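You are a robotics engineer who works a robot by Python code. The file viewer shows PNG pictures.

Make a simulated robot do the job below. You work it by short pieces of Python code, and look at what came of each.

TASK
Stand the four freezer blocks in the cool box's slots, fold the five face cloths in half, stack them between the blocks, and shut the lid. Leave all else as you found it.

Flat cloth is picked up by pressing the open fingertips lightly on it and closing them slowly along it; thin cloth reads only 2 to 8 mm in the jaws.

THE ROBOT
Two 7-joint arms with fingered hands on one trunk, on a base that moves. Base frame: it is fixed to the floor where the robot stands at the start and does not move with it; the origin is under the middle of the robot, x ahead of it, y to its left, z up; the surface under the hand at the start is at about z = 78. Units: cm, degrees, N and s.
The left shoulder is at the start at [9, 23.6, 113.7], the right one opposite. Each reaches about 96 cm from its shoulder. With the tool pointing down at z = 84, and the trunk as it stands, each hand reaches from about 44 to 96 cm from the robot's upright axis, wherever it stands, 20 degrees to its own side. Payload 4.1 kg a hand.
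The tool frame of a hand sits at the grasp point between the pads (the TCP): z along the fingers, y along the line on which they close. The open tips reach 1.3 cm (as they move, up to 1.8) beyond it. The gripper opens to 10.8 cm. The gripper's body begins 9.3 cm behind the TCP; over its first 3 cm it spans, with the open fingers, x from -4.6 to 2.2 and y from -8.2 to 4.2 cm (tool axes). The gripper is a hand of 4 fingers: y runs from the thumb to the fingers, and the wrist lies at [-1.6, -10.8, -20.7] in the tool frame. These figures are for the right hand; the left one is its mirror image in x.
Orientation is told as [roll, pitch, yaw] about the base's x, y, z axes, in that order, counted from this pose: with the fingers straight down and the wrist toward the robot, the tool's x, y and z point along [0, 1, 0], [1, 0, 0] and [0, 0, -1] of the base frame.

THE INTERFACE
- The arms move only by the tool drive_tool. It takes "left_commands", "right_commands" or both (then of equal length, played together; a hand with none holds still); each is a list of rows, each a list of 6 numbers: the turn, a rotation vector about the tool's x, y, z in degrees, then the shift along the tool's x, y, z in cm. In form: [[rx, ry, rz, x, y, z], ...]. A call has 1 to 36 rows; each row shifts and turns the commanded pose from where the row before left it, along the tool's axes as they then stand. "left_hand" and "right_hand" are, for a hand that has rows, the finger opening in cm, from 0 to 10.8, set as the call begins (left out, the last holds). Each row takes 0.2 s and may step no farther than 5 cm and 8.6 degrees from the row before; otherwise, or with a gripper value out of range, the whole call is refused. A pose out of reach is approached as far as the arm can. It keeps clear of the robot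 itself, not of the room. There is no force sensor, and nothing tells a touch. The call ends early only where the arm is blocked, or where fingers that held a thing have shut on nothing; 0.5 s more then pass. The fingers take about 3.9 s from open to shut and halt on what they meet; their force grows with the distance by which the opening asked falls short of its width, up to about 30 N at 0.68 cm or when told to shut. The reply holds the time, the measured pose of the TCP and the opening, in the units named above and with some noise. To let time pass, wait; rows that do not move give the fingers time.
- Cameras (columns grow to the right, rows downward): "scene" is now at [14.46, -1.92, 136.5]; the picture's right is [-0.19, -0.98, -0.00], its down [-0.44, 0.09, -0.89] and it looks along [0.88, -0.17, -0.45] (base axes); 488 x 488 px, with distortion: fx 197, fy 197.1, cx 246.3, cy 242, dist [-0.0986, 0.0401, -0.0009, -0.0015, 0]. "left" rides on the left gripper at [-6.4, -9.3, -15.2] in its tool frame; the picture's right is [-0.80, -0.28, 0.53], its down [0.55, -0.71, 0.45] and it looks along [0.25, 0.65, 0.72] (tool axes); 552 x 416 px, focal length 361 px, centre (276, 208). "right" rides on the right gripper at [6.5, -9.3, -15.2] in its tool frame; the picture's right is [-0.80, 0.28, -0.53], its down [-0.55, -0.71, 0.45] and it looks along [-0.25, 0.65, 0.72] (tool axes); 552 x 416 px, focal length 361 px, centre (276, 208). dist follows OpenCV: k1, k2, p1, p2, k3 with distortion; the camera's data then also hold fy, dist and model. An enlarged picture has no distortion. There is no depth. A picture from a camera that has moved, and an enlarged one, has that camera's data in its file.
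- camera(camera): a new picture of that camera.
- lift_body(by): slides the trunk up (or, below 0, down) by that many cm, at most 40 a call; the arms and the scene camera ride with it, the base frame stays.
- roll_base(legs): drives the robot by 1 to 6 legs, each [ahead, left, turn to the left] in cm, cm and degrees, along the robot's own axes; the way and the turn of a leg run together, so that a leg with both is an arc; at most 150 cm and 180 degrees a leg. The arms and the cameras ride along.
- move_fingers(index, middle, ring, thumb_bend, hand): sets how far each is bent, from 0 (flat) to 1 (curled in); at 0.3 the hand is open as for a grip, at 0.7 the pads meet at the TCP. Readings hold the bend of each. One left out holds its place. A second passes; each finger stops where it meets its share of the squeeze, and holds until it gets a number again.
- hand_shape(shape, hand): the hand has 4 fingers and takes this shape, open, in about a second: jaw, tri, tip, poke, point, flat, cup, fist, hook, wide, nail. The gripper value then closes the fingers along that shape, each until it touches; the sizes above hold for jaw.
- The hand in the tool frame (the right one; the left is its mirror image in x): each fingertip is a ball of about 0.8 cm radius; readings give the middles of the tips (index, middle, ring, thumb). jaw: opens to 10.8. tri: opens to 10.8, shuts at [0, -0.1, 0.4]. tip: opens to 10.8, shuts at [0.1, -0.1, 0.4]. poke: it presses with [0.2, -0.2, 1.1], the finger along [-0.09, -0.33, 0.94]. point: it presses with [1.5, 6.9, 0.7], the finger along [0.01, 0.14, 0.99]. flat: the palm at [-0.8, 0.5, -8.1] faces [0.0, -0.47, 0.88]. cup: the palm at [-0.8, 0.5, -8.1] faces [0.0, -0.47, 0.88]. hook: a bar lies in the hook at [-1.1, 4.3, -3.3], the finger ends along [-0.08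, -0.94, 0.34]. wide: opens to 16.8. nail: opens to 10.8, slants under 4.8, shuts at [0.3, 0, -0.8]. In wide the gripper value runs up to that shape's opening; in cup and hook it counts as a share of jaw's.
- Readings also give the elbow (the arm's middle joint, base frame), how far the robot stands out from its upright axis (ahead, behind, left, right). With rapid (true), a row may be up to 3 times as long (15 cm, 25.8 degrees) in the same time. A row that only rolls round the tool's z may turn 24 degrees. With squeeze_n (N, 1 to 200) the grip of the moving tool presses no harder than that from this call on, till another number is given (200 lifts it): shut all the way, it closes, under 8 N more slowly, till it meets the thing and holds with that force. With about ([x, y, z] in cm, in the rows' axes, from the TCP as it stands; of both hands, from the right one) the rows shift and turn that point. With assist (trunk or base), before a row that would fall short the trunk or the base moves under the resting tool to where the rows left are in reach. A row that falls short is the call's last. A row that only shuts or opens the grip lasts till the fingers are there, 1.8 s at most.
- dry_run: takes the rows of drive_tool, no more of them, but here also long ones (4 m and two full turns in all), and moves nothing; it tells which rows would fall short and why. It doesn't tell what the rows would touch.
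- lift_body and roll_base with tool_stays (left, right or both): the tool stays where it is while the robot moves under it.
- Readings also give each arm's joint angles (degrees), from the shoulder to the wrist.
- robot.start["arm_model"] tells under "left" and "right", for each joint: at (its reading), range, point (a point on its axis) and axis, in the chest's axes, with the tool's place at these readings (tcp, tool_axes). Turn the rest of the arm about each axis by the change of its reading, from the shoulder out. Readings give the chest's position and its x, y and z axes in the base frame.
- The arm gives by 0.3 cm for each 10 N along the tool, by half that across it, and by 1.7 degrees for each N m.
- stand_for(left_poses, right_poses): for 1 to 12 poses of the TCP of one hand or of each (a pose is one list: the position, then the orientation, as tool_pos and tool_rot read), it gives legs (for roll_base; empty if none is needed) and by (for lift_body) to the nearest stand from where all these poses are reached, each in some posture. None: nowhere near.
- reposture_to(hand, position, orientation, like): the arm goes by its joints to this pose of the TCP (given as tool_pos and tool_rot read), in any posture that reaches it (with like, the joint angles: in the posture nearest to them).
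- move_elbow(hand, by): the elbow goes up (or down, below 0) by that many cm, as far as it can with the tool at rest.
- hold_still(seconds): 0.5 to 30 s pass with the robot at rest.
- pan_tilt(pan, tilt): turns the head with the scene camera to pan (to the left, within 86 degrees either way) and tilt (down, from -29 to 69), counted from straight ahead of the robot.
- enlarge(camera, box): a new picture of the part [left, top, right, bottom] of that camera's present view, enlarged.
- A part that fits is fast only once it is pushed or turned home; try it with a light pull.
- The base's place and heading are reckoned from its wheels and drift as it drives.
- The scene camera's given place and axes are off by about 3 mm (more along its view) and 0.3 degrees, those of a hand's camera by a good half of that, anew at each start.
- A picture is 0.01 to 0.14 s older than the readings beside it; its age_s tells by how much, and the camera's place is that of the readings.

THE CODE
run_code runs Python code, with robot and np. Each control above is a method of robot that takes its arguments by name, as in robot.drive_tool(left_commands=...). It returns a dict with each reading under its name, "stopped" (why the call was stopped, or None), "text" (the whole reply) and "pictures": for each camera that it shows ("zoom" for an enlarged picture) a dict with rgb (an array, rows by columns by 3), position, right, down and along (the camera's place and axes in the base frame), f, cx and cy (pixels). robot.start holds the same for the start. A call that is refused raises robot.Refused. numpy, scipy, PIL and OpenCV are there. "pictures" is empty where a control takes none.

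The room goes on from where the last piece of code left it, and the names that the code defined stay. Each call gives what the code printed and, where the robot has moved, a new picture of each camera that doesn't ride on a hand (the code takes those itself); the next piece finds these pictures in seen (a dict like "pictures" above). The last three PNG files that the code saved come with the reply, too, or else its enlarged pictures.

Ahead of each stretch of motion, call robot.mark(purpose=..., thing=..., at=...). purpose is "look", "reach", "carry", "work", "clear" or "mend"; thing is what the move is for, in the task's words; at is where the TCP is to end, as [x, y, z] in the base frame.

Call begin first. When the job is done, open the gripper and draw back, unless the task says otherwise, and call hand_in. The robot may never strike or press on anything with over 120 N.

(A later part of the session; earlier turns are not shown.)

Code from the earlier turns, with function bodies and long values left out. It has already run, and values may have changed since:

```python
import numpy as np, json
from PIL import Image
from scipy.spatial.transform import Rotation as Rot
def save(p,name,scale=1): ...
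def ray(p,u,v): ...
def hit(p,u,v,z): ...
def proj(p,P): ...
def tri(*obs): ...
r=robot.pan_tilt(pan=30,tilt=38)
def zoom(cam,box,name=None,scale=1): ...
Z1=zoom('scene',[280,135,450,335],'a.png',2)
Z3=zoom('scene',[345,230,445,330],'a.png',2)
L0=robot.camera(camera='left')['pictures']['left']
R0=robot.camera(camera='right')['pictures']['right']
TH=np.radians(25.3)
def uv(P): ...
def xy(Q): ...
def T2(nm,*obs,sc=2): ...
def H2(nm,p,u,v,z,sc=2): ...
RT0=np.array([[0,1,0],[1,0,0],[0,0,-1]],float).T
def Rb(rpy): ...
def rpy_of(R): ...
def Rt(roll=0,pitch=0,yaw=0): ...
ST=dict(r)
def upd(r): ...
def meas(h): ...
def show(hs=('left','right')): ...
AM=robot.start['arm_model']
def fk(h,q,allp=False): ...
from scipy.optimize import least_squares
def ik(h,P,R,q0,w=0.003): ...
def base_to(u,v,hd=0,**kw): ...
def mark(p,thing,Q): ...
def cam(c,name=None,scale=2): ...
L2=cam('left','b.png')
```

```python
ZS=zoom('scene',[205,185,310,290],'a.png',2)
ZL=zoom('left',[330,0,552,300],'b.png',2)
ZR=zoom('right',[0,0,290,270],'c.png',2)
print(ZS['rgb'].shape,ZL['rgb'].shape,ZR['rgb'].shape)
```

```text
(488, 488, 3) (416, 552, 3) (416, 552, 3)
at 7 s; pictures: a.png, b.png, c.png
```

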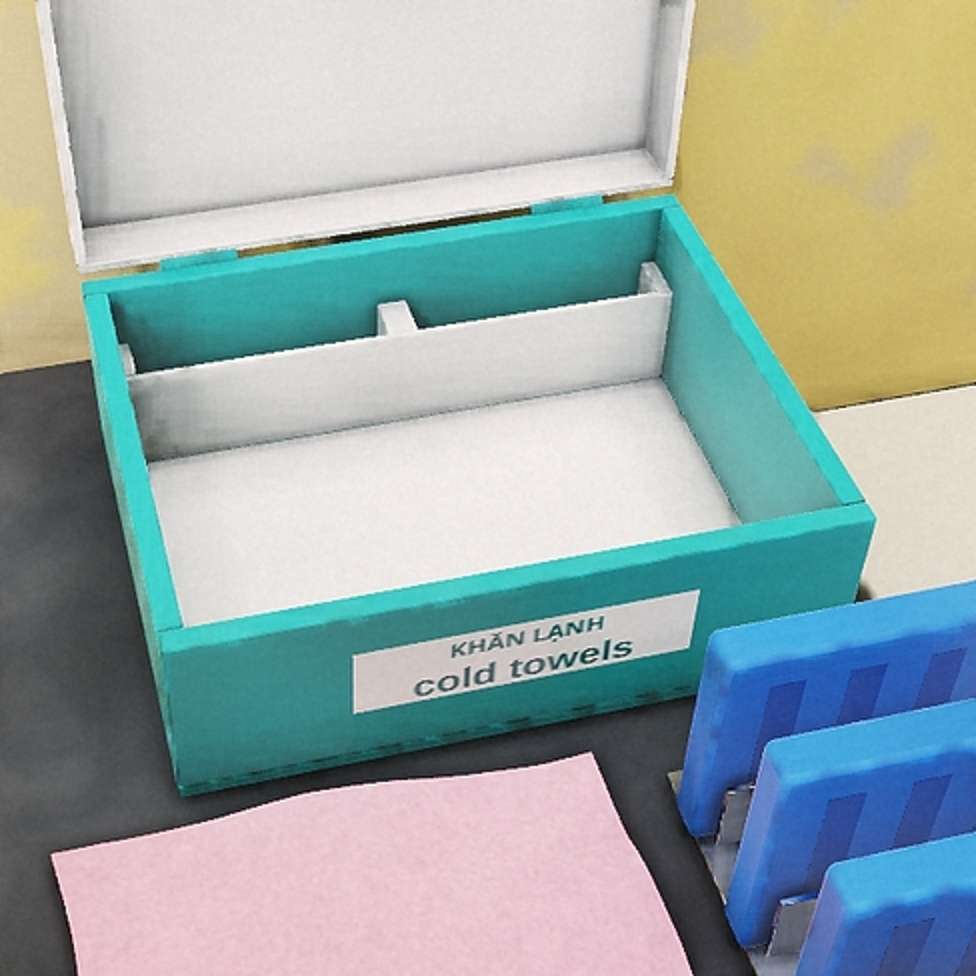

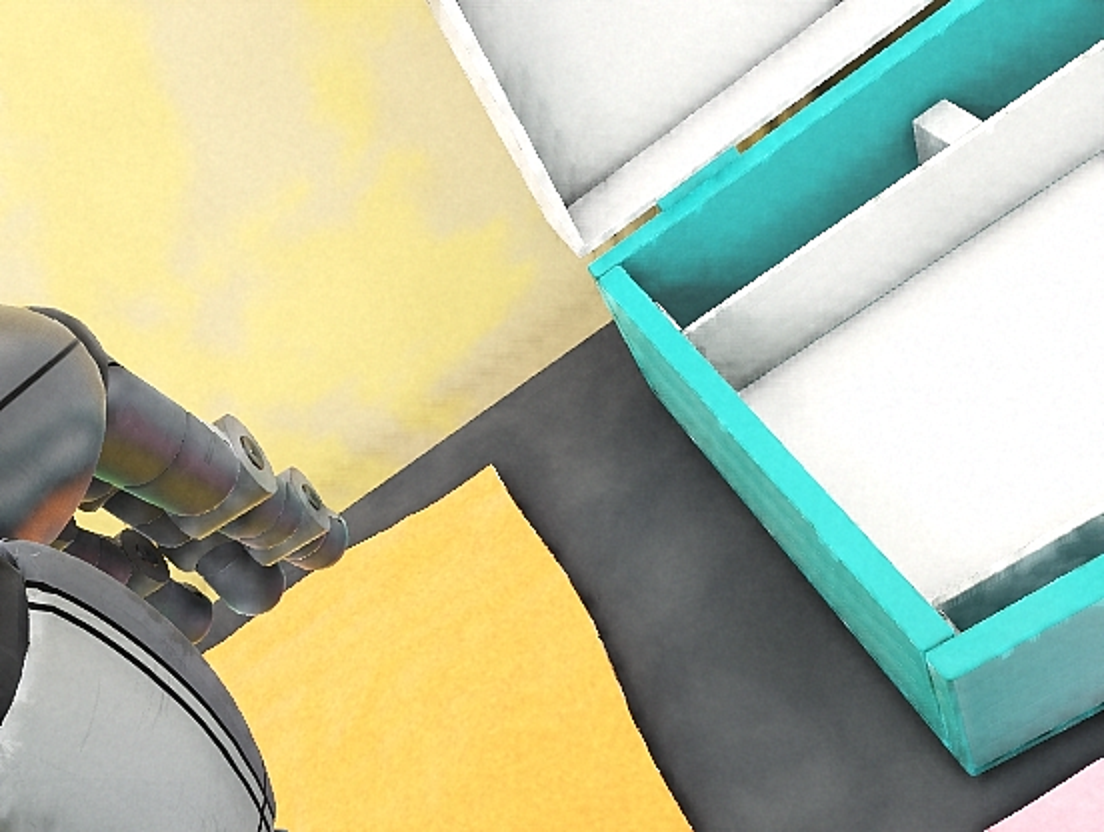

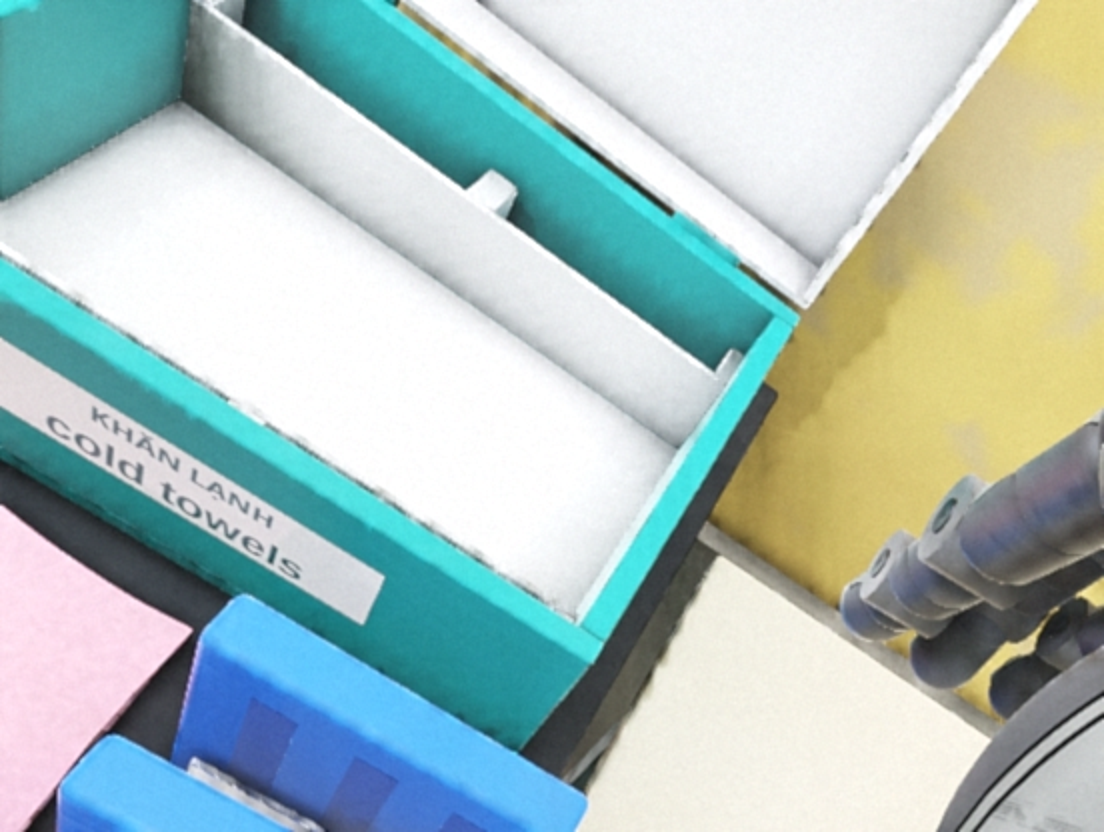

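```python
T2('rim BL out',(ZS,83,283),(ZL,589,268))
T2('rim BL in',(ZS,106,294),(ZL,619,264))
T2('rim FL out',(ZS,163,650),(ZL,944,677))
T2('rim FL in',(ZS,184,626),(ZL,956,633))
T2('bottom FL',(ZS,181,798),(ZL,975,777))
T2('rim BR out',(ZS,677,195),(ZR,800,318))
T2('rim BR in',(ZS,660,209),(ZR,774,317))
T2('rim FR out',(ZS,876,517),(ZR,594,661))
T2('rim FR in',(ZS,844,503),(ZR,579,626))
T2('rib BL',(ZS,378,304),(ZL,913,121),(ZR,492,169))
T2('rib BR',(ZS,404,300),(ZL,944,99),(ZR,517,187))
T2('rib FL',(ZS,387,335),(ZL,949,143),(ZR,466,189))
T2('rib FR',(ZS,416,330),(ZL,982,121),(ZR,496,210))
T2('floor BR',(ZS,662,378),(ZR,677,446))
T2('endrib R',(ZS,641,264),(ZR,730,348))
T2('label TR',(ZS,700,589),(ZR,385,577))
T2('label BR',(ZS,691,645),(ZR,363,625))
T2('pink BR',(ZS,592,753),(ZR,192,629))
T2('pink BL',(ZS,51,854),(L2,927,647))
T2('lid BL',(ZS,78,270),(ZL,584,256))
T2('lid BR',(ZS,675,184),(ZR,806,306))
T2('lid inner BL',(ZS,84,230),(ZL,568,206))
T2('lid inner BR',(ZS,646,149),(ZR,818,268))
ZS2=zoom('scene',[270,240,350,325],'a.png',2)
ZR2=zoom('right',[0,180,230,416],'b.png',2)
ZS3=zoom('scene',[195,135,295,225],'c.png',2)
```

```text
rim BL out [101.17 -20.    90.7 ] [0.33, 0.33]
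rim BL in [100.63 -21.08  90.28] [0.27, 0.27]
rim FL out [ 77.61 -20.11  89.44] [0.28, 0.28]
rim FL in [ 78.58 -21.19  89.57] [0.26, 0.26]
bottom FL [ 77.39 -20.11  79.63] [0.19, 0.19]
rim BR out [103.21 -52.54  89.02] [0.34, 0.34]
rim BR in [102.6  -51.4   88.62] [0.42, 0.42]
rim FR out [ 77.93 -52.53  89.07] [0.16, 0.16]
rim FR in [ 78.78 -51.35  89.35] [0.22, 0.22]
rib BL [102.63 -35.68  85.01] [0.5, 0.3, 0.21]
rib BR [102.57 -37.14  85.07] [0.48, 0.29, 0.2]
rib FL [100.08 -35.59  85.04] [0.38, 0.22, 0.17]
rib FR [100.23 -37.21  84.92] [0.4, 0.28, 0.14]
floor BR [ 98.81 -51.11  80.18] [0.18, 0.18]
endrib R [102.05 -50.46  85.59] [0.37, 0.37]
label TR [ 77.85 -44.51  86.49] [0.19, 0.19]
label BR [ 77.74 -44.54  82.78] [0.21, 0.21]
pink BR [ 75.53 -39.24  79.23] [0.12, 0.12]
pink BL [ 75.32 -14.11  80.33] [0.18, 0.18]
lid BL [100.22 -19.87  92.26] [0.28, 0.28]
lid BR [103.46 -52.43  89.63] [0.3, 0.3]
lid inner BL [103.69 -20.69  92.15] [0.17, 0.17]
lid inner BR [106.73 -51.93  89.77] [0.35, 0.35]
at 7 s; pictures: a.png, b.png, c.png
```

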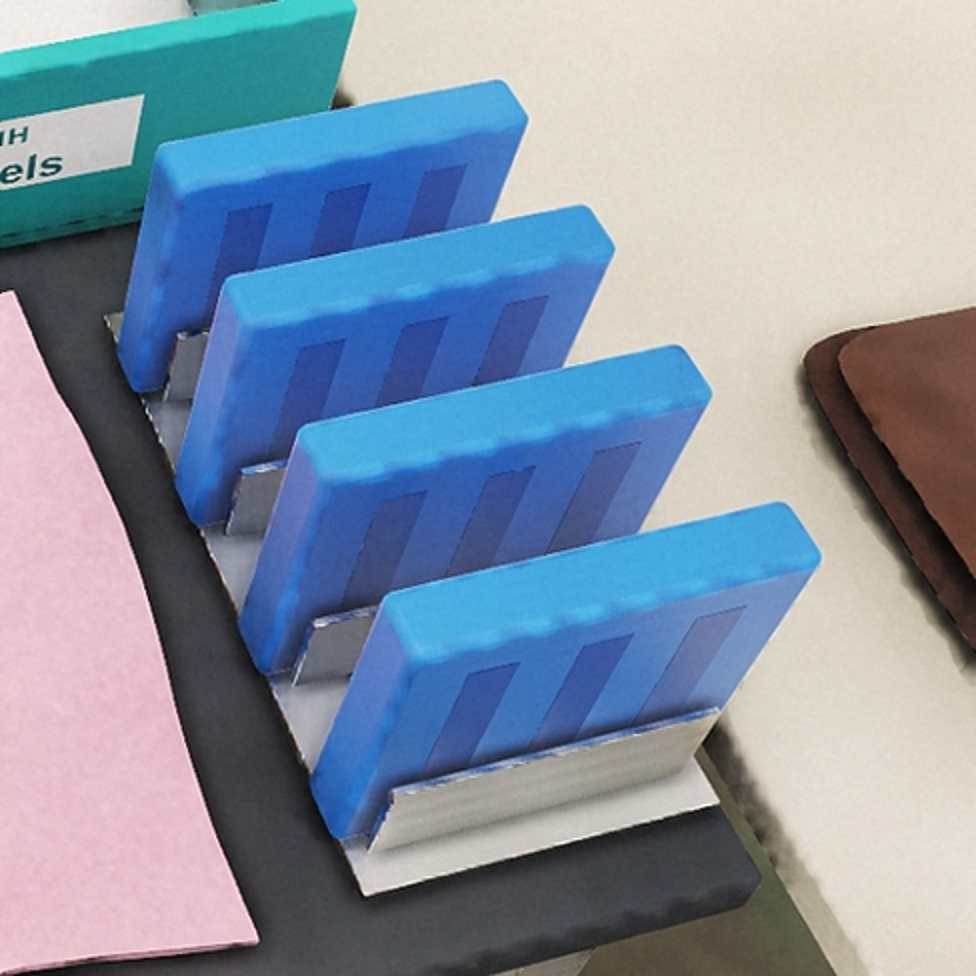

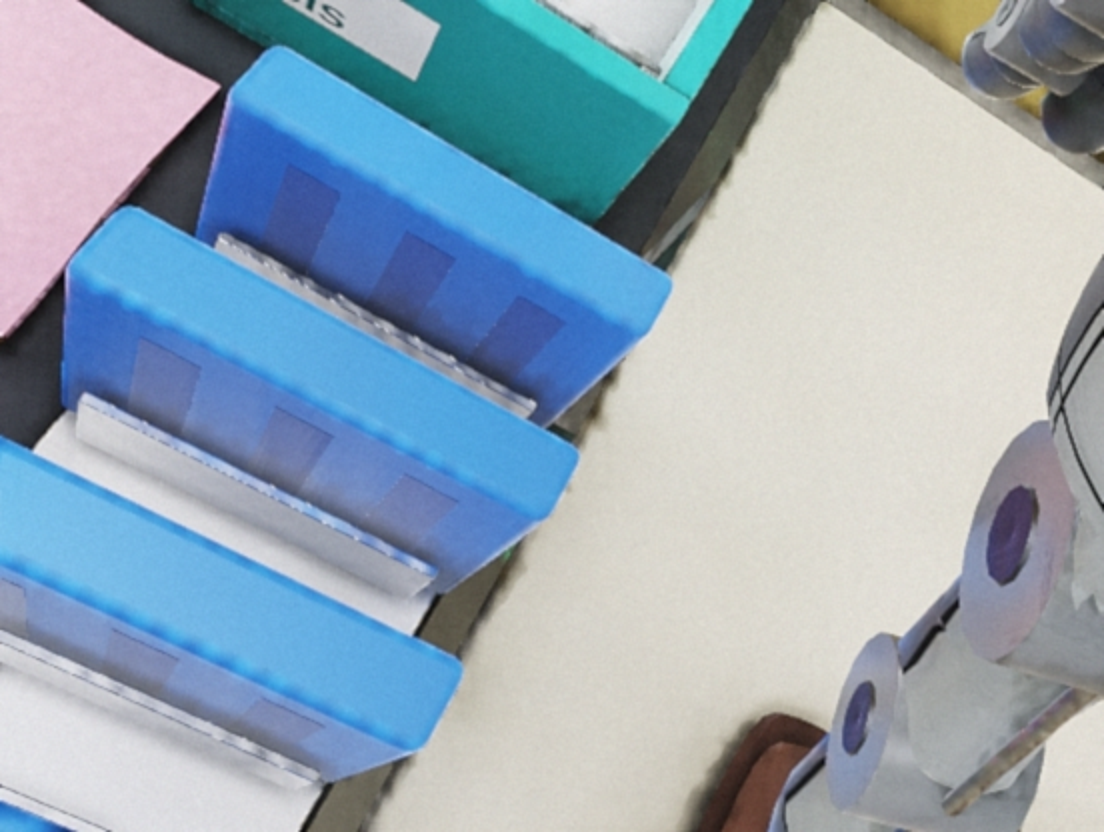

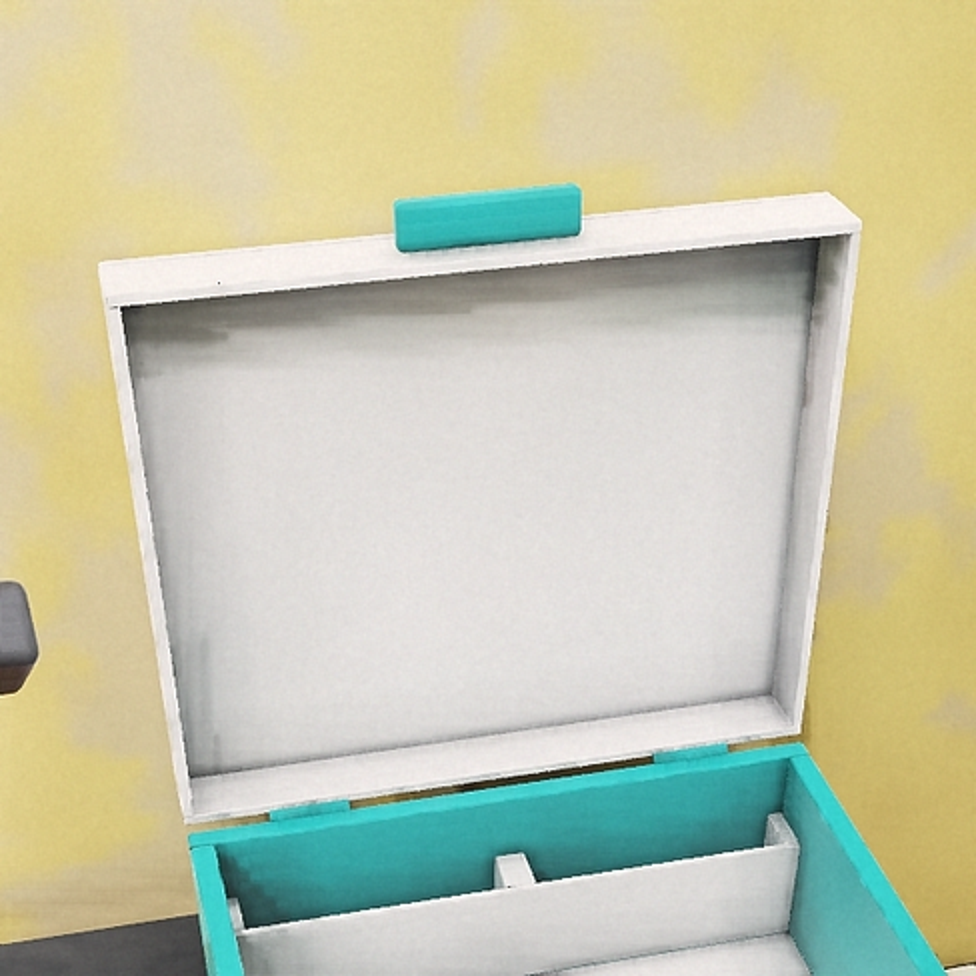

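```python
from PIL import ImageDraw
def tips(h):
    p,R=meas(h); return p+np.array(ST[h+'_fingertips'])@R.T
def overlay(p,pts=(),lines=(),circ=(),name='o.png',sc=2,col=(255,0,0)):
    im=Image.fromarray(p['rgb']).resize((p['rgb'].shape[1]*sc,p['rgb'].shape[0]*sc),Image.BICUBIC); d=ImageDraw.Draw(im)
    f=lambda P:(proj(p,P)+.5)*sc-.5
    for P in pts:
        x,y=f(P); d.line([x-4,y,x+4,y],fill=col); d.line([x,y-4,x,y+4],fill=col)
    for Ls in lines:
        Ls=np.array(Ls,float)
        for a,b in zip(Ls[:-1],Ls[1:]):
            q=[tuple(f(a+(b-a)*t)) for t in np.linspace(0,1,6)]; d.line(q,fill=col)
    for P,r_ in circ:
        v=np.array(P)-p['position']; v/=np.linalg.norm(v); a=np.cross(v,[0,0,1]); a/=np.linalg.norm(a); b=np.cross(v,a)
        d.line([tuple(f(P+r_*(np.cos(t)*a+np.sin(t)*b))) for t in np.linspace(0,2*np.pi,30)],fill=col)
    if name: im.save(name)
    return im
tl,tr=tips('left'),tips('right')
ZA=zoom('scene',[320,180,400,260]); overlay(ZA,circ=[(t,.8) for t in tr],name='a.png')
ZB=zoom('scene',[140,185,220,265]); overlay(ZB,circ=[(t,.8) for t in tl],name='b.png')
ZC=zoom('right',[255,160,365,243]); ZD=zoom('left',[190,160,300,243])
i1=overlay(ZC,circ=[(t,.8) for t in tr],name=None,sc=1); i2=overlay(ZD,circ=[(t,.8) for t in tl],name=None,sc=1)
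Image.fromarray(np.hstack([np.array(i1),np.array(i2)])).save('c.png')
print(ST['right_fingertips'],ST['left_fingertips'])
```

```text
[[0.86, 6.08, 0.43], [-0.91, 6.22, 0.45], [-2.8, 6.18, -0.01], [-0.67, -6.1, 0.24]] [[-0.92, 6.06, 0.44], [1.0, 6.24, 0.34], [2.82, 6.29, 0.02], [0.68, -6.14, 0.25]]
at 7 s; pictures: a.png, b.png, c.png
```

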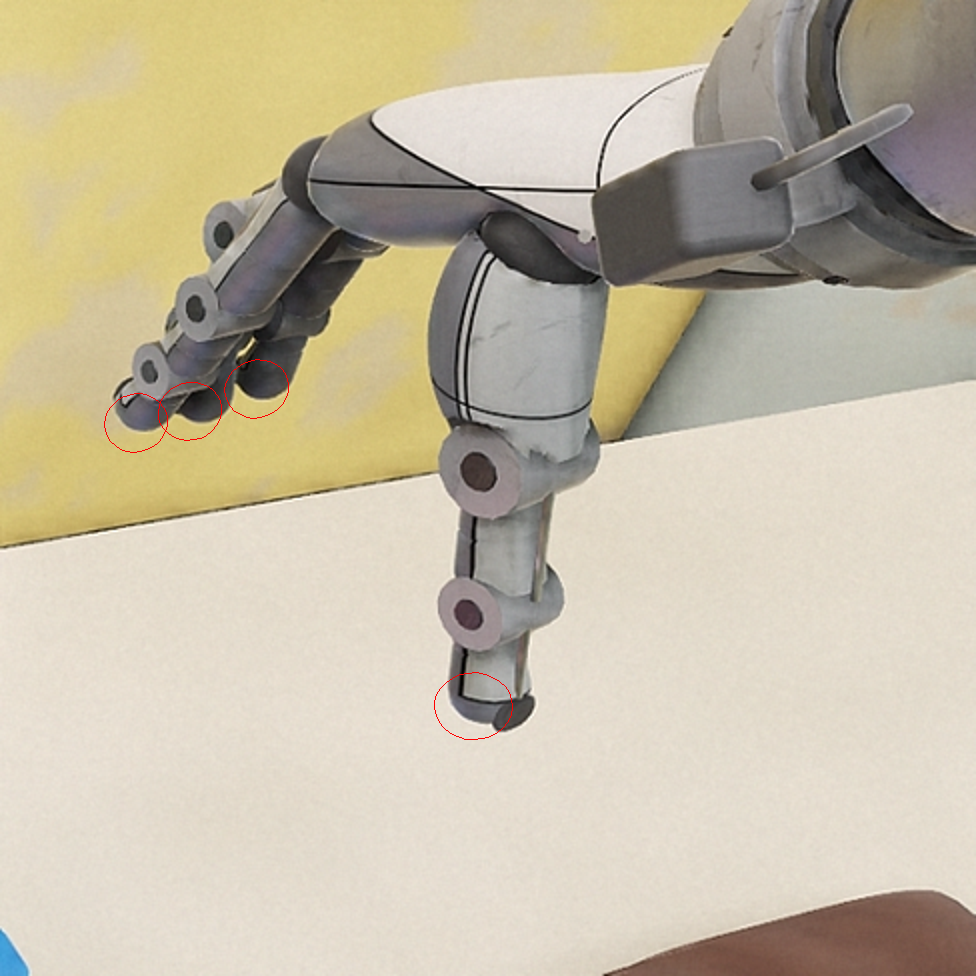

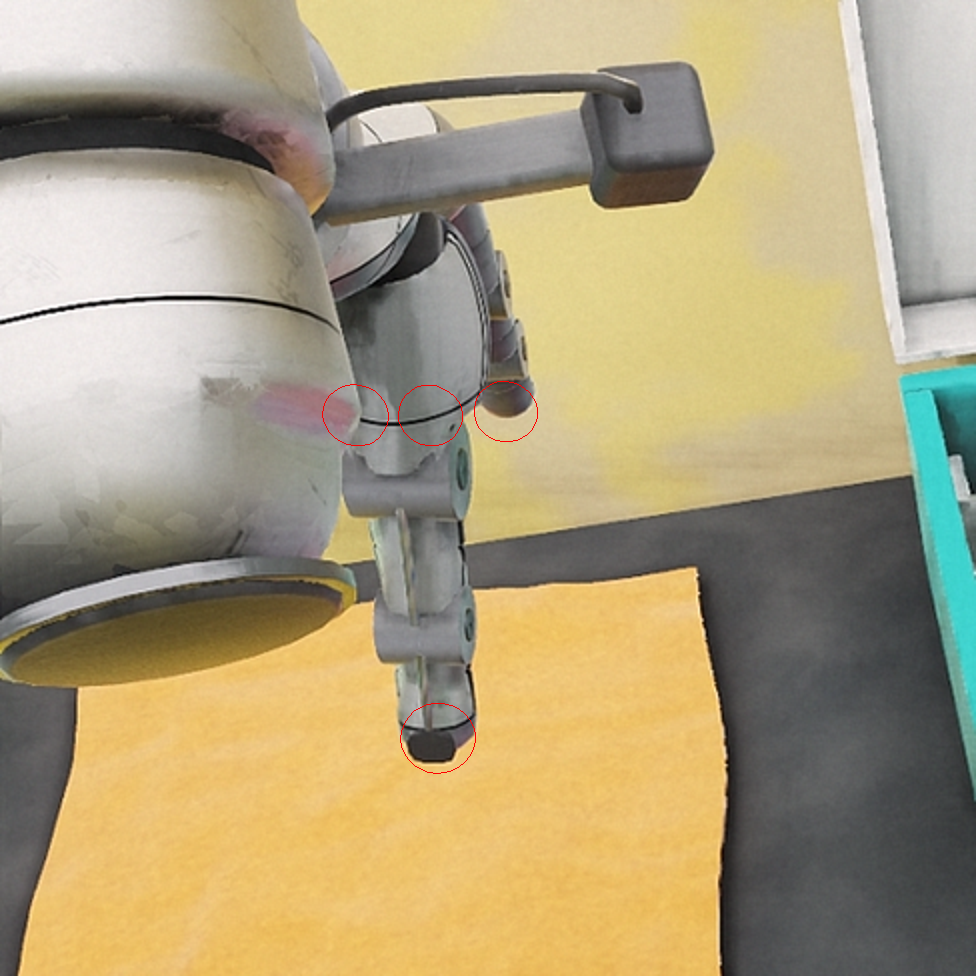

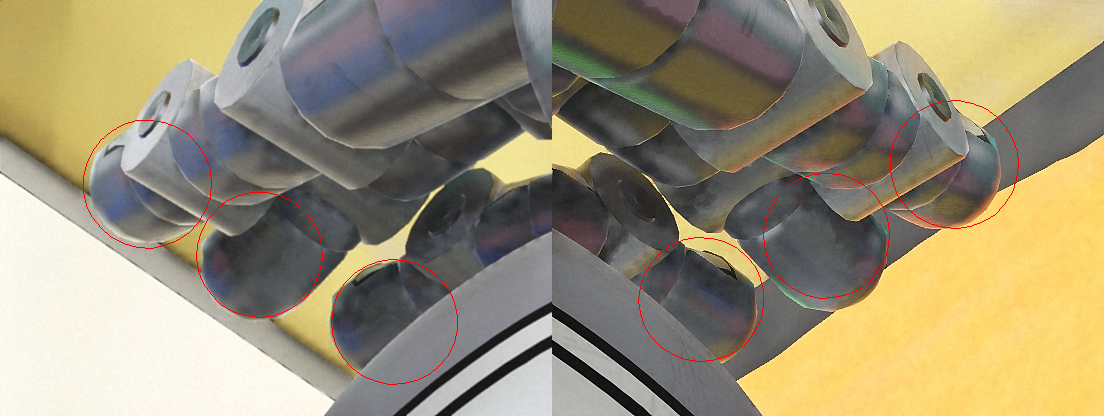

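```python
def corr(p,c):
    # c: rotvec(deg) about cam axes, shift (cm) along cam axes
    A=np.array([p['right'],p['down'],p['along']]).T
    A2=A@Rot.from_rotvec(np.radians(c[:3])).as_matrix()
    q=dict(p); q['right'],q['down'],q['along']=A2.T; q['position']=np.array(p['position'])+A@np.array(c[3:6]); return q
names=['u0','v0','yaw','W','D','t','zr','zf','zd','s','rh','dt','zt','b1','b2','b3','b4','bv','bw','bt','bz','sw','sz']
x0=np.array([78,-36.3,0,32.5,25.5,1.1,89,79.5,85,3,0.8,0.3,78.3,53.5,59.5,65.5,71.5,-48.7,12.5,2.4,90.5,4.3,88.5])
def mdl(x):
    m=dict(zip(names,x)); c,s=np.cos(np.radians(m['yaw'])),np.sin(np.radians(m['yaw']))
    m['B']=lambda a,b,z: xy([m['u0']+c*a-s*b,m['v0']+s*a+c*b,z]); return m
def obs(m):
    B=m['B'];W=m['W']/2;D=m['D'];t=m['t'];zr=m['zr'];zd=m['zd'];s=m['s'];rh=m['rh'];dt=m['dt']
    O=[]
    def a(P,*o):
        for k in o: O.append((P,)+k)
    a(B(D,W,zr),('s',ZS,83,283),('l',ZL,589,268))
    a(B(D-t,W-t,zr),('s',ZS,106,294),('l',ZL,619,264))
    a(B(0,W,zr),('s',ZS,163,650),('l',ZL,944,677))
    a(B(t,W-t,zr),('s',ZS,184,626),('l',ZL,956,633))
    a(B(0,W,m['zt']),('s',ZS,181,798),('l',ZL,975,777))
    a(B(D,-W,zr),('s',ZS,677,195),('r',ZR,800,318))
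    a(B(D-t,-W+t,zr),('s',ZS,660,209),('r',ZR,774,317))
    a(B(0,-W,zr),('s',ZS,876,517),('r',ZR,594,661))
    a(B(t,-W+t,zr),('s',ZS,844,503),('r',ZR,579,626))
    a(B(D-t,rh,zd),('s',ZS,378,304),('l',ZL,913,121),('r',ZR,492,169))
    a(B(D-t,-rh,zd),('s',ZS,404,300),('l',ZL,944,99),('r',ZR,517,187))
    a(B(D-t-s,rh,zd),('s',ZS,387,335),('l',ZL,949,143),('r',ZR,466,189))
    a(B(D-t-s,-rh,zd),('s',ZS,416,330),('l',ZL,982,121),('r',ZR,496,210))
    a(B(D-t-s-dt,-W+t,m['zf']),('s',ZS,662,378),('r',ZR,677,446))
    a(B(D-t-s-dt,W-t,m['zf']),('r',ZR,182,100))
    a(B(D-t-s-dt,-W+t,zd),('s',ZS,671,293))
    bv,sw,sz,bt=m['bv'],m['sw'],m['sz'],m['bt']
    a(xy([m['b1']-bt/2,bv+sw,sz]),('s',ZS2,469,673)); a(xy([m['b1']-bt/2,bv-sw,sz]),('s',ZS2,747,604))
    a(xy([m['b2']-bt/2,bv+sw,sz]),('s',ZS2,382,502)); a(xy([m['b2']-bt/2,bv-sw,sz]),('s',ZS2,642,441),('r',ZR2,324,727))
    a(xy([m['b3']-bt/2,bv+sw,sz]),('s',ZS2,302,347),('r',ZR2,141,337)); a(xy([m['b3']-bt/2,bv-sw,sz]),('s',ZS2,549,295),('r',ZR2,459,499))
    a(xy([m['b4']-bt/2,bv+sw,sz]),('s',ZS2,229,212),('r',ZR2,288,164)); a(xy([m['b4']-bt/2,bv-sw,sz]),('s',ZS2,462,165),('r',ZR2,567,322))
    bw=m['bw']/2-.1;bz=m['bz']-.1;h=bt/2-.1
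    for k,bl,br,fr in (('b1',(385,594),(785,502),(822,558)),('b2',(301,427),(679,345),(712,396)),('b3',(228,277),(589,205),(616,251)),('b4',(160,144),(505,80),(529,122))):
        a(xy([m[k]+h,bv+bw,bz]),('s',ZS2)+bl);a(xy([m[k]+h,bv-bw,bz]),('s',ZS2)+br);a(xy([m[k]-h,bv-bw,bz]),('s',ZS2)+fr)
    a(xy([m['b4']+h,bv+bw,bz]),('r',ZR2,276,45));a(xy([m['b4']+h,bv-bw,bz]),('r',ZR2,671,280));a(xy([m['b4']-h,bv-bw,bz]),('r',ZR2,642,338));a(xy([m['b4']-h,bv+bw,bz]),('r',ZR2,230,93))
    a(xy([m['b3']+h,bv+bw,bz]),('r',ZR2,130,206));a(xy([m['b3']+h,bv-bw,bz]),('r',ZR2,578,452));a(xy([m['b3']-h,bv-bw,bz]),('r',ZR2,542,520));a(xy([m['b3']-h,bv+bw,bz]),('r',ZR2,68,266))
    a(xy([m['b2']+h,bv-bw,bz]),('r',ZR2,462,663));a(xy([m['b2']-h,bv-bw,bz]),('r',ZR2,418,752))
    return O
TIP=[(tr[0],'s',ZA,142,406,1.0),(tr[1],'s',ZA,201,395,1.0),(tr[2],'s',ZA,262,374,1.0),(tl[0],'s',ZB,507,392,1.0)]
def res(x,v=False):
    m=mdl(x[:len(names)]); C=dict(s=x[-18:-12],l=x[-12:-6],r=x[-6:]); out=[]
    for P,k,p,u,v_ in obs(m):
        e=(proj(corr(p,C[k]),P)-((np.array([u,v_])+.5)/2-.5))/1.0; out+=list(e)
        if v and np.abs(e).max()>1.8: print(k,u,v_,e)
    for P,k,p,u,v_,w in TIP: out+=list((proj(corr(p,C[k]),P)-np.array([u,v_])/2)/4)
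    out+=list(C['s']/np.array([.25,.25,.25,.25,.25,.4]))+list(C['l']/np.array([.15]*3+[.17]*3))+list(C['r']/np.array([.15]*3+[.17]*3))
    out.append((m['dt']-.3)/.1)
    return np.array(out)
s=least_squares(res,np.r_[x0,np.zeros(18)],loss='soft_l1'); res(s.x,True)
sd=np.sqrt(np.diag(np.linalg.inv(s.jac.T@s.jac)))
for n,a,b in zip(names,s.x,sd): print(n,round(a,2),round(b,2),end=' | ')
print(); CC=dict(scene=s.x[-18:-12],left=s.x[-12:-6],right=s.x[-6:]); print(CC, np.sqrt(np.mean(s.fun**2)))
M=mdl(s.x[:len(names)])
```

```text
r 677 446 [0.97 2.11]
s 462 165 [ 2.86 -0.17]
u0 78.15 0.26 | v0 -36.38 0.13 | yaw 0.09 0.11 | W 32.39 0.21 | D 25.66 0.2 | t 1.12 0.04 | zr 88.3 0.32 | zf 78.68 0.4 | zd 84.82 0.34 | s 2.48 0.08 | rh 0.77 0.03 | dt 0.29 0.09 | zt 77.89 0.41 | b1 53.55 0.17 | b2 59.35 0.18 | b3 65.17 0.2 | b4 70.96 0.23 | bv -48.4 0.16 | bw 12.89 0.09 | bt 2.18 0.03 | bz 90.33 0.3 | sw 4.39 0.03 | sz 88.62 0.31 | 
{'scene': array([-0.18,  0.07, -0.02, -0.21,  0.24,  0.18]), 'left': array([-0.02, -0.1 , -0.09,  0.07, -0.18,  0.1 ]), 'right': array([-0.02,  0.07,  0.04,  0.03,  0.03, -0.44])} 0.6847119552078255
at 7 s; pictures: none, as the robot has not moved
```

```python
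def czoom(c,box): return corr(robot.enlarge(camera=c,box=[int(b) for b in box])['pictures']['zoom'],CC[c])
def ccam(c): return corr(robot.camera(camera=c)['pictures'][c],CC[c])
A1=czoom('right',[130,40,270,145]); save(A1,'a.png',2)
A2=czoom('left',[390,20,552,142]); save(A2,'b.png',2)
A3=czoom('scene',[210,195,290,245]); save(A3,'c.png',2)
```

```text
at 7 s; pictures: a.png, b.png, c.png
```

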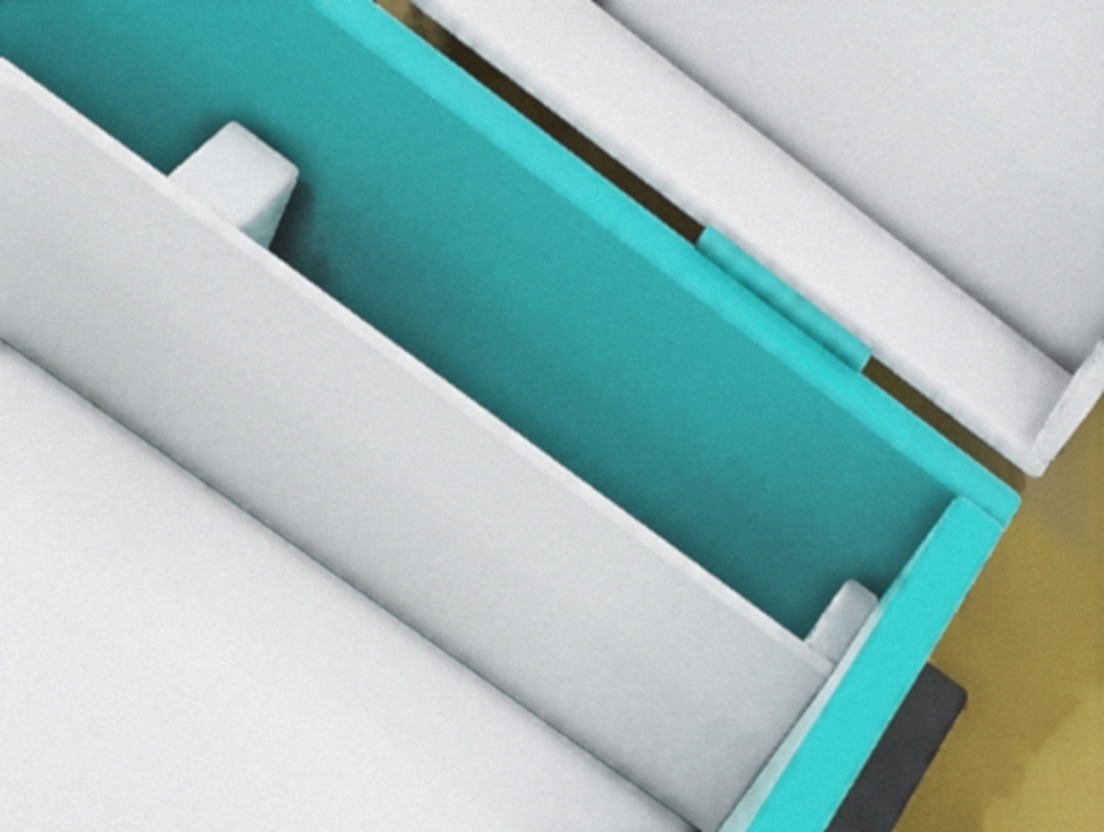

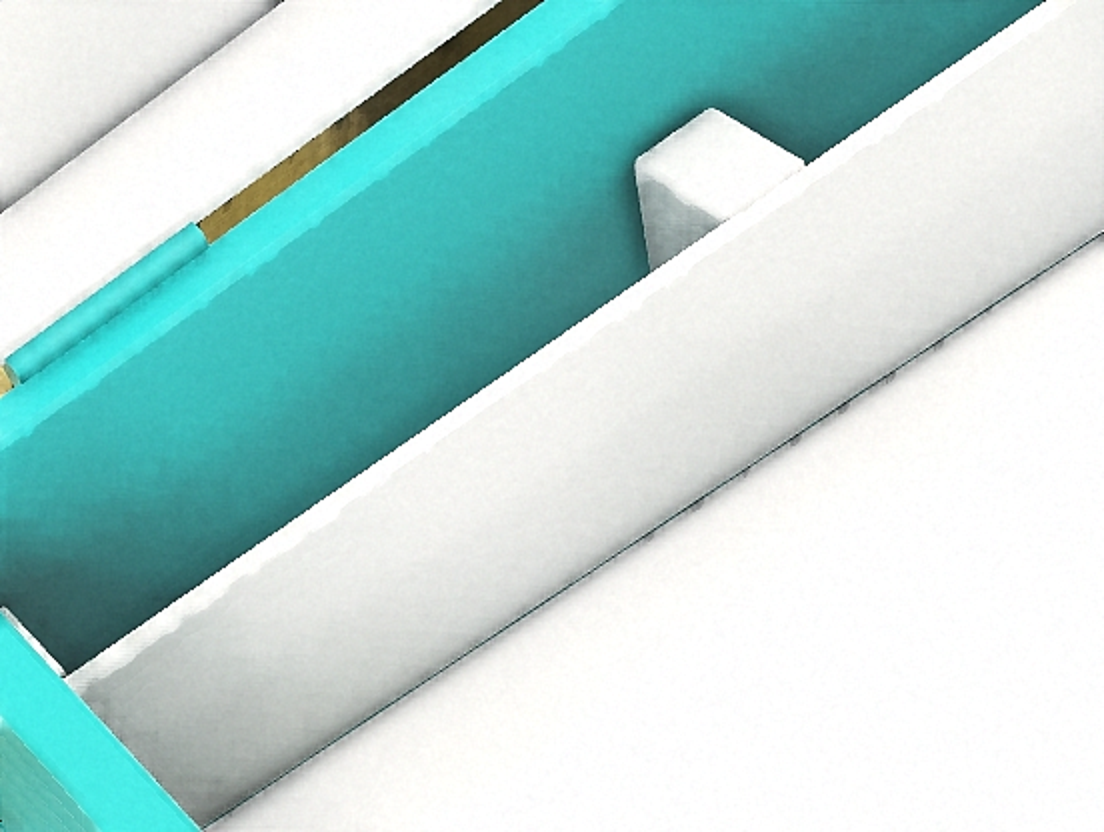

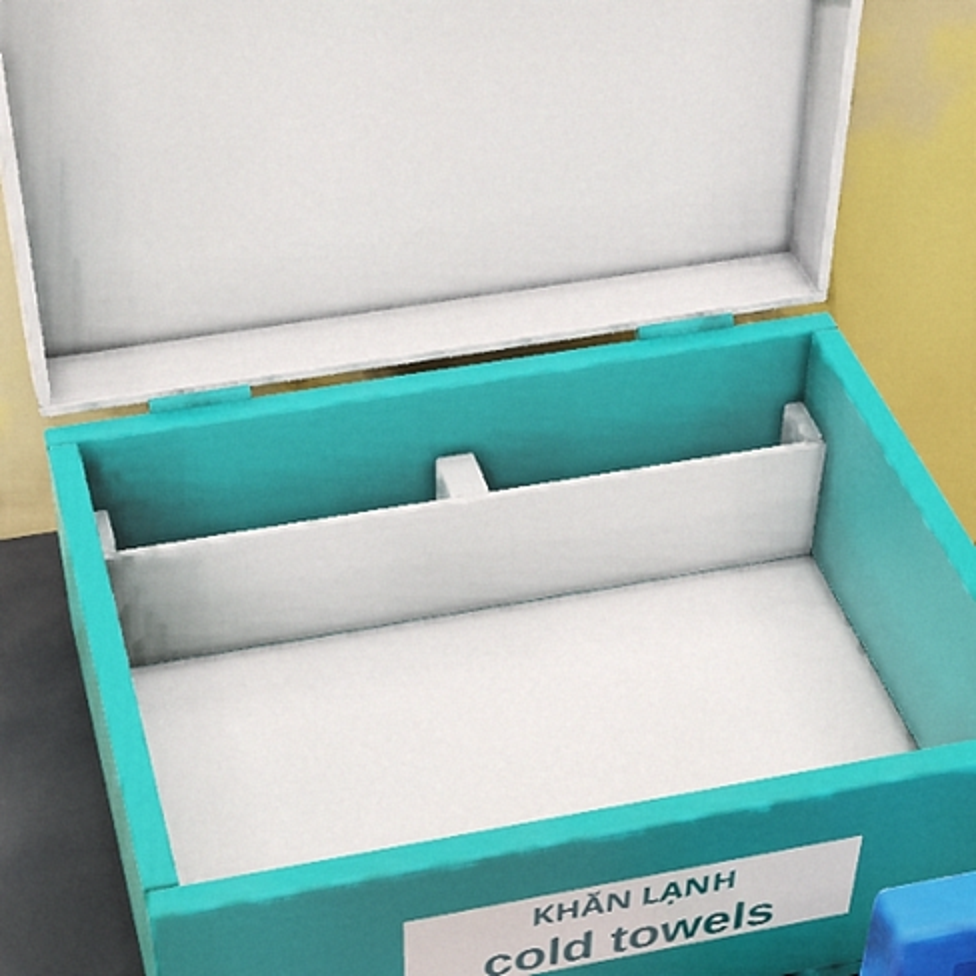

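```python
zd=M['zd']
for nm,p,u,v in [('ribBL',A1,234,121),('ribBR',A1,299,170),('ribFL',A1,168,177),('ribFR',A1,241,231),('endB',A1,849,578),('endF',A1,804,640),('div back',A1,500,419),('div front',A1,492,436),
 ('ribBL',A2,635,161),('ribBR',A2,712,107),('ribFL',A2,726,219),('ribFR',A2,807,164),('endB',A2,4,606),('endF',A2,67,677),('div back',A2,500,376),
 ('ribBL',A3,436,457),('ribBR',A3,472,453),('ribFL',A3,446,499),('ribFR',A3,489,492),('endRB',A3,783,405),('endRF',A3,800,442),('endLB',A3,108,510),('endLF',A3,118,551)]:
    H2(nm,p,u,v,zd)
T2('ribBL',(A1,234,121),(A2,635,161));T2('ribBR',(A1,299,170),(A2,712,107));T2('ribFL',(A1,168,177),(A2,726,219));T2('ribFR',(A1,241,231),(A2,807,164))
ZLc=corr(ZL,CC['left']);ZRc=corr(ZR,CC['right'])
H2('front div',ZLc,938,606,zd);H2('front div',ZLc,1100,516,zd);H2('front div',ZRc,560,607,zd);H2('front div',ZRc,250,404,zd)
Z3c=corr(ZS3,CC['scene'])
print('lid')
for uu in (103.8,105,106,107,108,109,110):
    for nm,u,v in (('TL',104,300),('TR',861,225)):
        o,d=ray(Z3c,u/2,v/2); o=uv(o); d=uv(d); P=o+d*(uu-o[0])/d[0]; print(nm,P,round(np.hypot(P[0]-103.8,P[2]-88.6),1),end='   ')
    print()
```

```text
ribBL [102.63 -35.64  84.82]
ribBR [102.61 -37.15  84.82]
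ribFL [100.06 -35.61  84.82]
ribFR [100.05 -37.24  84.82]
endB [102.63 -50.64  84.82]
endF [100.14 -50.56  84.82]
div back [100.09 -43.18  84.82]
div front [ 99.53 -43.27  84.82]
ribBL [102.65 -35.6   84.82]
ribBR [102.65 -37.12  84.82]
ribFL [100.11 -35.59  84.82]
ribFR [100.09 -37.11  84.82]
endB [102.63 -22.05  84.82]
endF [100.05 -22.02  84.82]
div back [100.09 -31.16  84.82]
ribBL [102.83 -35.58  84.82]
ribBR [102.73 -37.07  84.82]
ribFL [100.11 -35.32  84.82]
ribFR [100.13 -37.1   84.82]
endRB [102.72 -50.51  84.82]
endRF [100.18 -50.34  84.82]
endLB [102.69 -22.09  84.82]
endLF [100.1  -22.11  84.82]
ribBL [102.69 -35.62  84.77] [0.0, 0.0]
ribBR [102.67 -37.14  84.79] [0.01, 0.01]
ribFL [100.12 -35.6   84.79] [0.01, 0.01]
ribFR [100.23 -37.2   84.67] [0.0, 0.0]
front div [ 81.83 -22.11  84.82]
front div [ 81.75 -27.97  84.82]
front div [ 81.94 -50.55  84.82]
front div [ 82.08 -36.24  84.82]
lid
TL [103.8  -19.94 114.81] 26.2   TR [103.8  -51.93 114.82] 26.2   
TL [105.   -19.99 114.33] 25.8   TR [105.   -52.48 114.33] 25.8   
TL [106.   -20.02 113.92] 25.4   TR [106.   -52.94 113.93] 25.4   
TL [107.   -20.06 113.52] 25.1   TR [107.   -53.4  113.53] 25.1   
TL [108.   -20.1  113.12] 24.9   TR [108.   -53.86 113.12] 24.9   
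TL [109.   -20.13 112.71] 24.7   TR [109.   -54.32 112.72] 24.7   
TL [110.   -20.17 112.31] 24.5   TR [110.   -54.78 112.31] 24.5
at 7 s; pictures: none, as the robot has not moved
```

```python
def cur(h):
    p,R=meas(h); e=rpy_of(R); e[2]-=np.degrees(TH); e[2]=(e[2]+180)%360-180
    return np.r_[uv(p),e]
def plan(L=None,R=None,v=4.5,r=3.0,acc=1.6,w=7.5,start=None):
    hs=[h for h,x in (('left',L),('right',R)) if x is not None]
    K=[]
    for h,x in (('left',L),('right',R)):
        if x is None: continue
        k=[cur(h) if start is None else np.array(start[h],float)]
        for a in x:
            a=np.array(a,float); k.append(np.r_[a,k[-1][3:]] if len(a)==3 else a)
        K.append(np.array(k))
    K=np.hstack(K); n=len(K)-1
    vs=list(v) if np.ndim(v) else [v]*n; rs=list(r) if np.ndim(r) else [r]*n
    def ln(d): return max(max(np.linalg.norm(d[6*i:6*i+3]),np.linalg.norm(d[6*i+3:6*i+6])*4.5/w) for i in range(len(hs)))
    P=[K[0]];V=[]
    for i in range(n):
        a,b=K[i],K[i+1]; l=max(ln(b-a),1e-6)
        if i<n-1:
            c=K[i+2]; l2=max(ln(c-b),1e-6); ra=min(rs[i],l/2); rb=min(rs[i],l2/2)
            e=b-(b-a)*ra/l; f=b+(c-b)*rb/l2
        else: e=b
        s0=P[-1]
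        for t in np.linspace(0,1,41)[1:]: P.append(s0+(e-s0)*t);V.append(vs[i])
        if i<n-1:
            for t in np.linspace(0,1,21)[1:]: P.append((1-t)**2*e+2*t*(1-t)*b+t*t*f);V.append(min(vs[i],vs[i+1],max(1.2,rs[i]*1.1)))
    P=np.array(P);ds=np.array([ln(d) for d in np.diff(P,axis=0)]);sp=np.r_[0.3,V];sp[-1]=min(sp[-1],0.3); sp[0]=min(0.3,V[0])
    for i in range(1,len(sp)): sp[i]=min(sp[i],np.sqrt(sp[i-1]**2+2*acc*ds[i-1]))
    for i in range(len(sp)-2,-1,-1): sp[i]=min(sp[i],np.sqrt(sp[i+1]**2+2*acc*ds[i]))
    T=np.r_[0,np.cumsum(ds/((sp[1:]+sp[:-1])/2)+1e-9)]; N=max(1,int(np.ceil(T[-1])))
    ts=np.linspace(0,T[-1],N+1); X=np.array([np.interp(ts,T,P[:,j]) for j in range(P.shape[1])]).T
    return {h:X[:,6*i:6*i+6] for i,h in enumerate(hs)}
def torows(X):
    rows=[]
    for a,b in zip(X[:-1],X[1:]):
        Ra,Rb_=Rt(*a[3:]),Rt(*b[3:])
        rows.append([round(float(t),4) for t in np.r_[np.degrees(Rot.from_matrix(Ra.T@Rb_).as_rotvec()),Ra.T@(xy(b[:3])-xy(a[:3]))]])
    return rows
CMD={}
def run(X,lh=None,rh=None,pre=0,post=0,dry=False,**kw):
    rows={h:[[0]*6]*pre+torows(x)+[[0]*6]*post for h,x in X.items()}
    N=len(next(iter(rows.values())))
    if dry:
        r=robot.dry_run(**{h+'_commands':x[:36] for h,x in rows.items()}); print(N,r['text']); return r
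    parts=int(np.ceil(N/36)); idx=np.linspace(0,N,parts+1).astype(int)
    for a,b in zip(idx[:-1],idx[1:]):
        k={h+'_commands':x[a:b] for h,x in rows.items()}
        if lh is not None: k['left_hand']=lh
        if rh is not None: k['right_hand']=rh
        r=upd(robot.drive_tool(**k,**kw))
        if r['stopped']: print('STOPPED',r['stopped']); break
        ex=[l for l in r['text'].split('\n') if ':' not in l[:32]]
        if ex: print(ex)
    for h,x in X.items(): CMD[h]=x[-1].copy()
    return r
def go(L=None,R=None,lh=None,rh=None,pre=0,post=0,dry=False,v=4.5,r=3.0,acc=1.6,start=None,**kw):
    return run(plan(L,R,v=v,r=r,acc=acc,start=start),lh,rh,pre,post,dry,**kw)
def grip(lh=None,rh=None,n=1,**kw):
    k={}
    if lh is not None: k['left_commands']=[[0]*6]*n; k['left_hand']=lh
    if rh is not None: k['right_commands']=[[0]*6]*n; k['right_hand']=rh
    return upd(robot.drive_tool(**k,**kw))
go(R=[[70.96,-48.4,93.5,0,0,0],[70.96,-48.4,89.3],[70.96,-48.4,103],[92,-28.8,103],[94,-28.8,97.5],[101.37,-28.8,97.5],[101.37,-28.8,90.5]],dry=True)
mark('reach','freezer block',[70.96,-48.4,89.3])
go(R=[[70.96,-48.4,93.5,0,0,0]],rh=3.8,v=1.8)
show(['right']); print(ST['right_fingertips'])
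def blockbox(c,yaw=0,tilt=0,roll=0):
    Rm=Rot.from_euler('xyz',[roll,tilt,yaw],degrees=True).as_matrix()
    V=lambda a,b,z: xy(np.array(c)+Rm@np.array([a*1.1,b*6.45,z]))
    top=[V(1,1,0),V(1,-1,0),V(-1,-1,0),V(-1,1,0),V(1,1,0)]; bot=[V(1,1,-12),V(1,-1,-12),V(-1,-1,-12),V(-1,1,-12),V(1,1,-12)]
    return [top,bot]+[[a,b] for a,b in zip(top[:4],bot[:4])]
Rp=ccam('right'); ls=sum([blockbox([M[k],M['bv'],M['bz']]) for k in('b2','b3','b4')],[])
overlay(Rp,lines=ls,name='a.png')
Zs=czoom('scene',[265,205,345,295]); overlay(Zs,lines=ls,circ=[(t,.8) for t in tips('right')],name='b.png')
```

```text
23 every row is in reach
right fingertips at the last pose, as now bent (base frame): [[108.9, 20.7, 90.2], [109.8, 19.1, 90.2], [110.5, 17.4, 90.6], [98.5, 14.1, 90.4]]
["right joints allow a turn about the tool's z of: [320.0, -20.0]"]
right uvz [ 70.86 -48.34  93.56] rpy [0.1 0.1 0. ] w 3.74 q [23.1, 66.2, -19.9, 114.8, -130.6, 72.5, -140.4] elb [ 35.65 -72.71 111.2 ]
base [ 14.85 -15.45] 0.1 chest z 124.37 t 10.7 stopped None
[[0.78, 2.58, 0.35], [-1.05, 2.61, 0.39], [-2.71, 2.63, -0.02], [-0.26, -2.69, 0.27]]
at 11 s; pictures: scene, a.png, b.png
```

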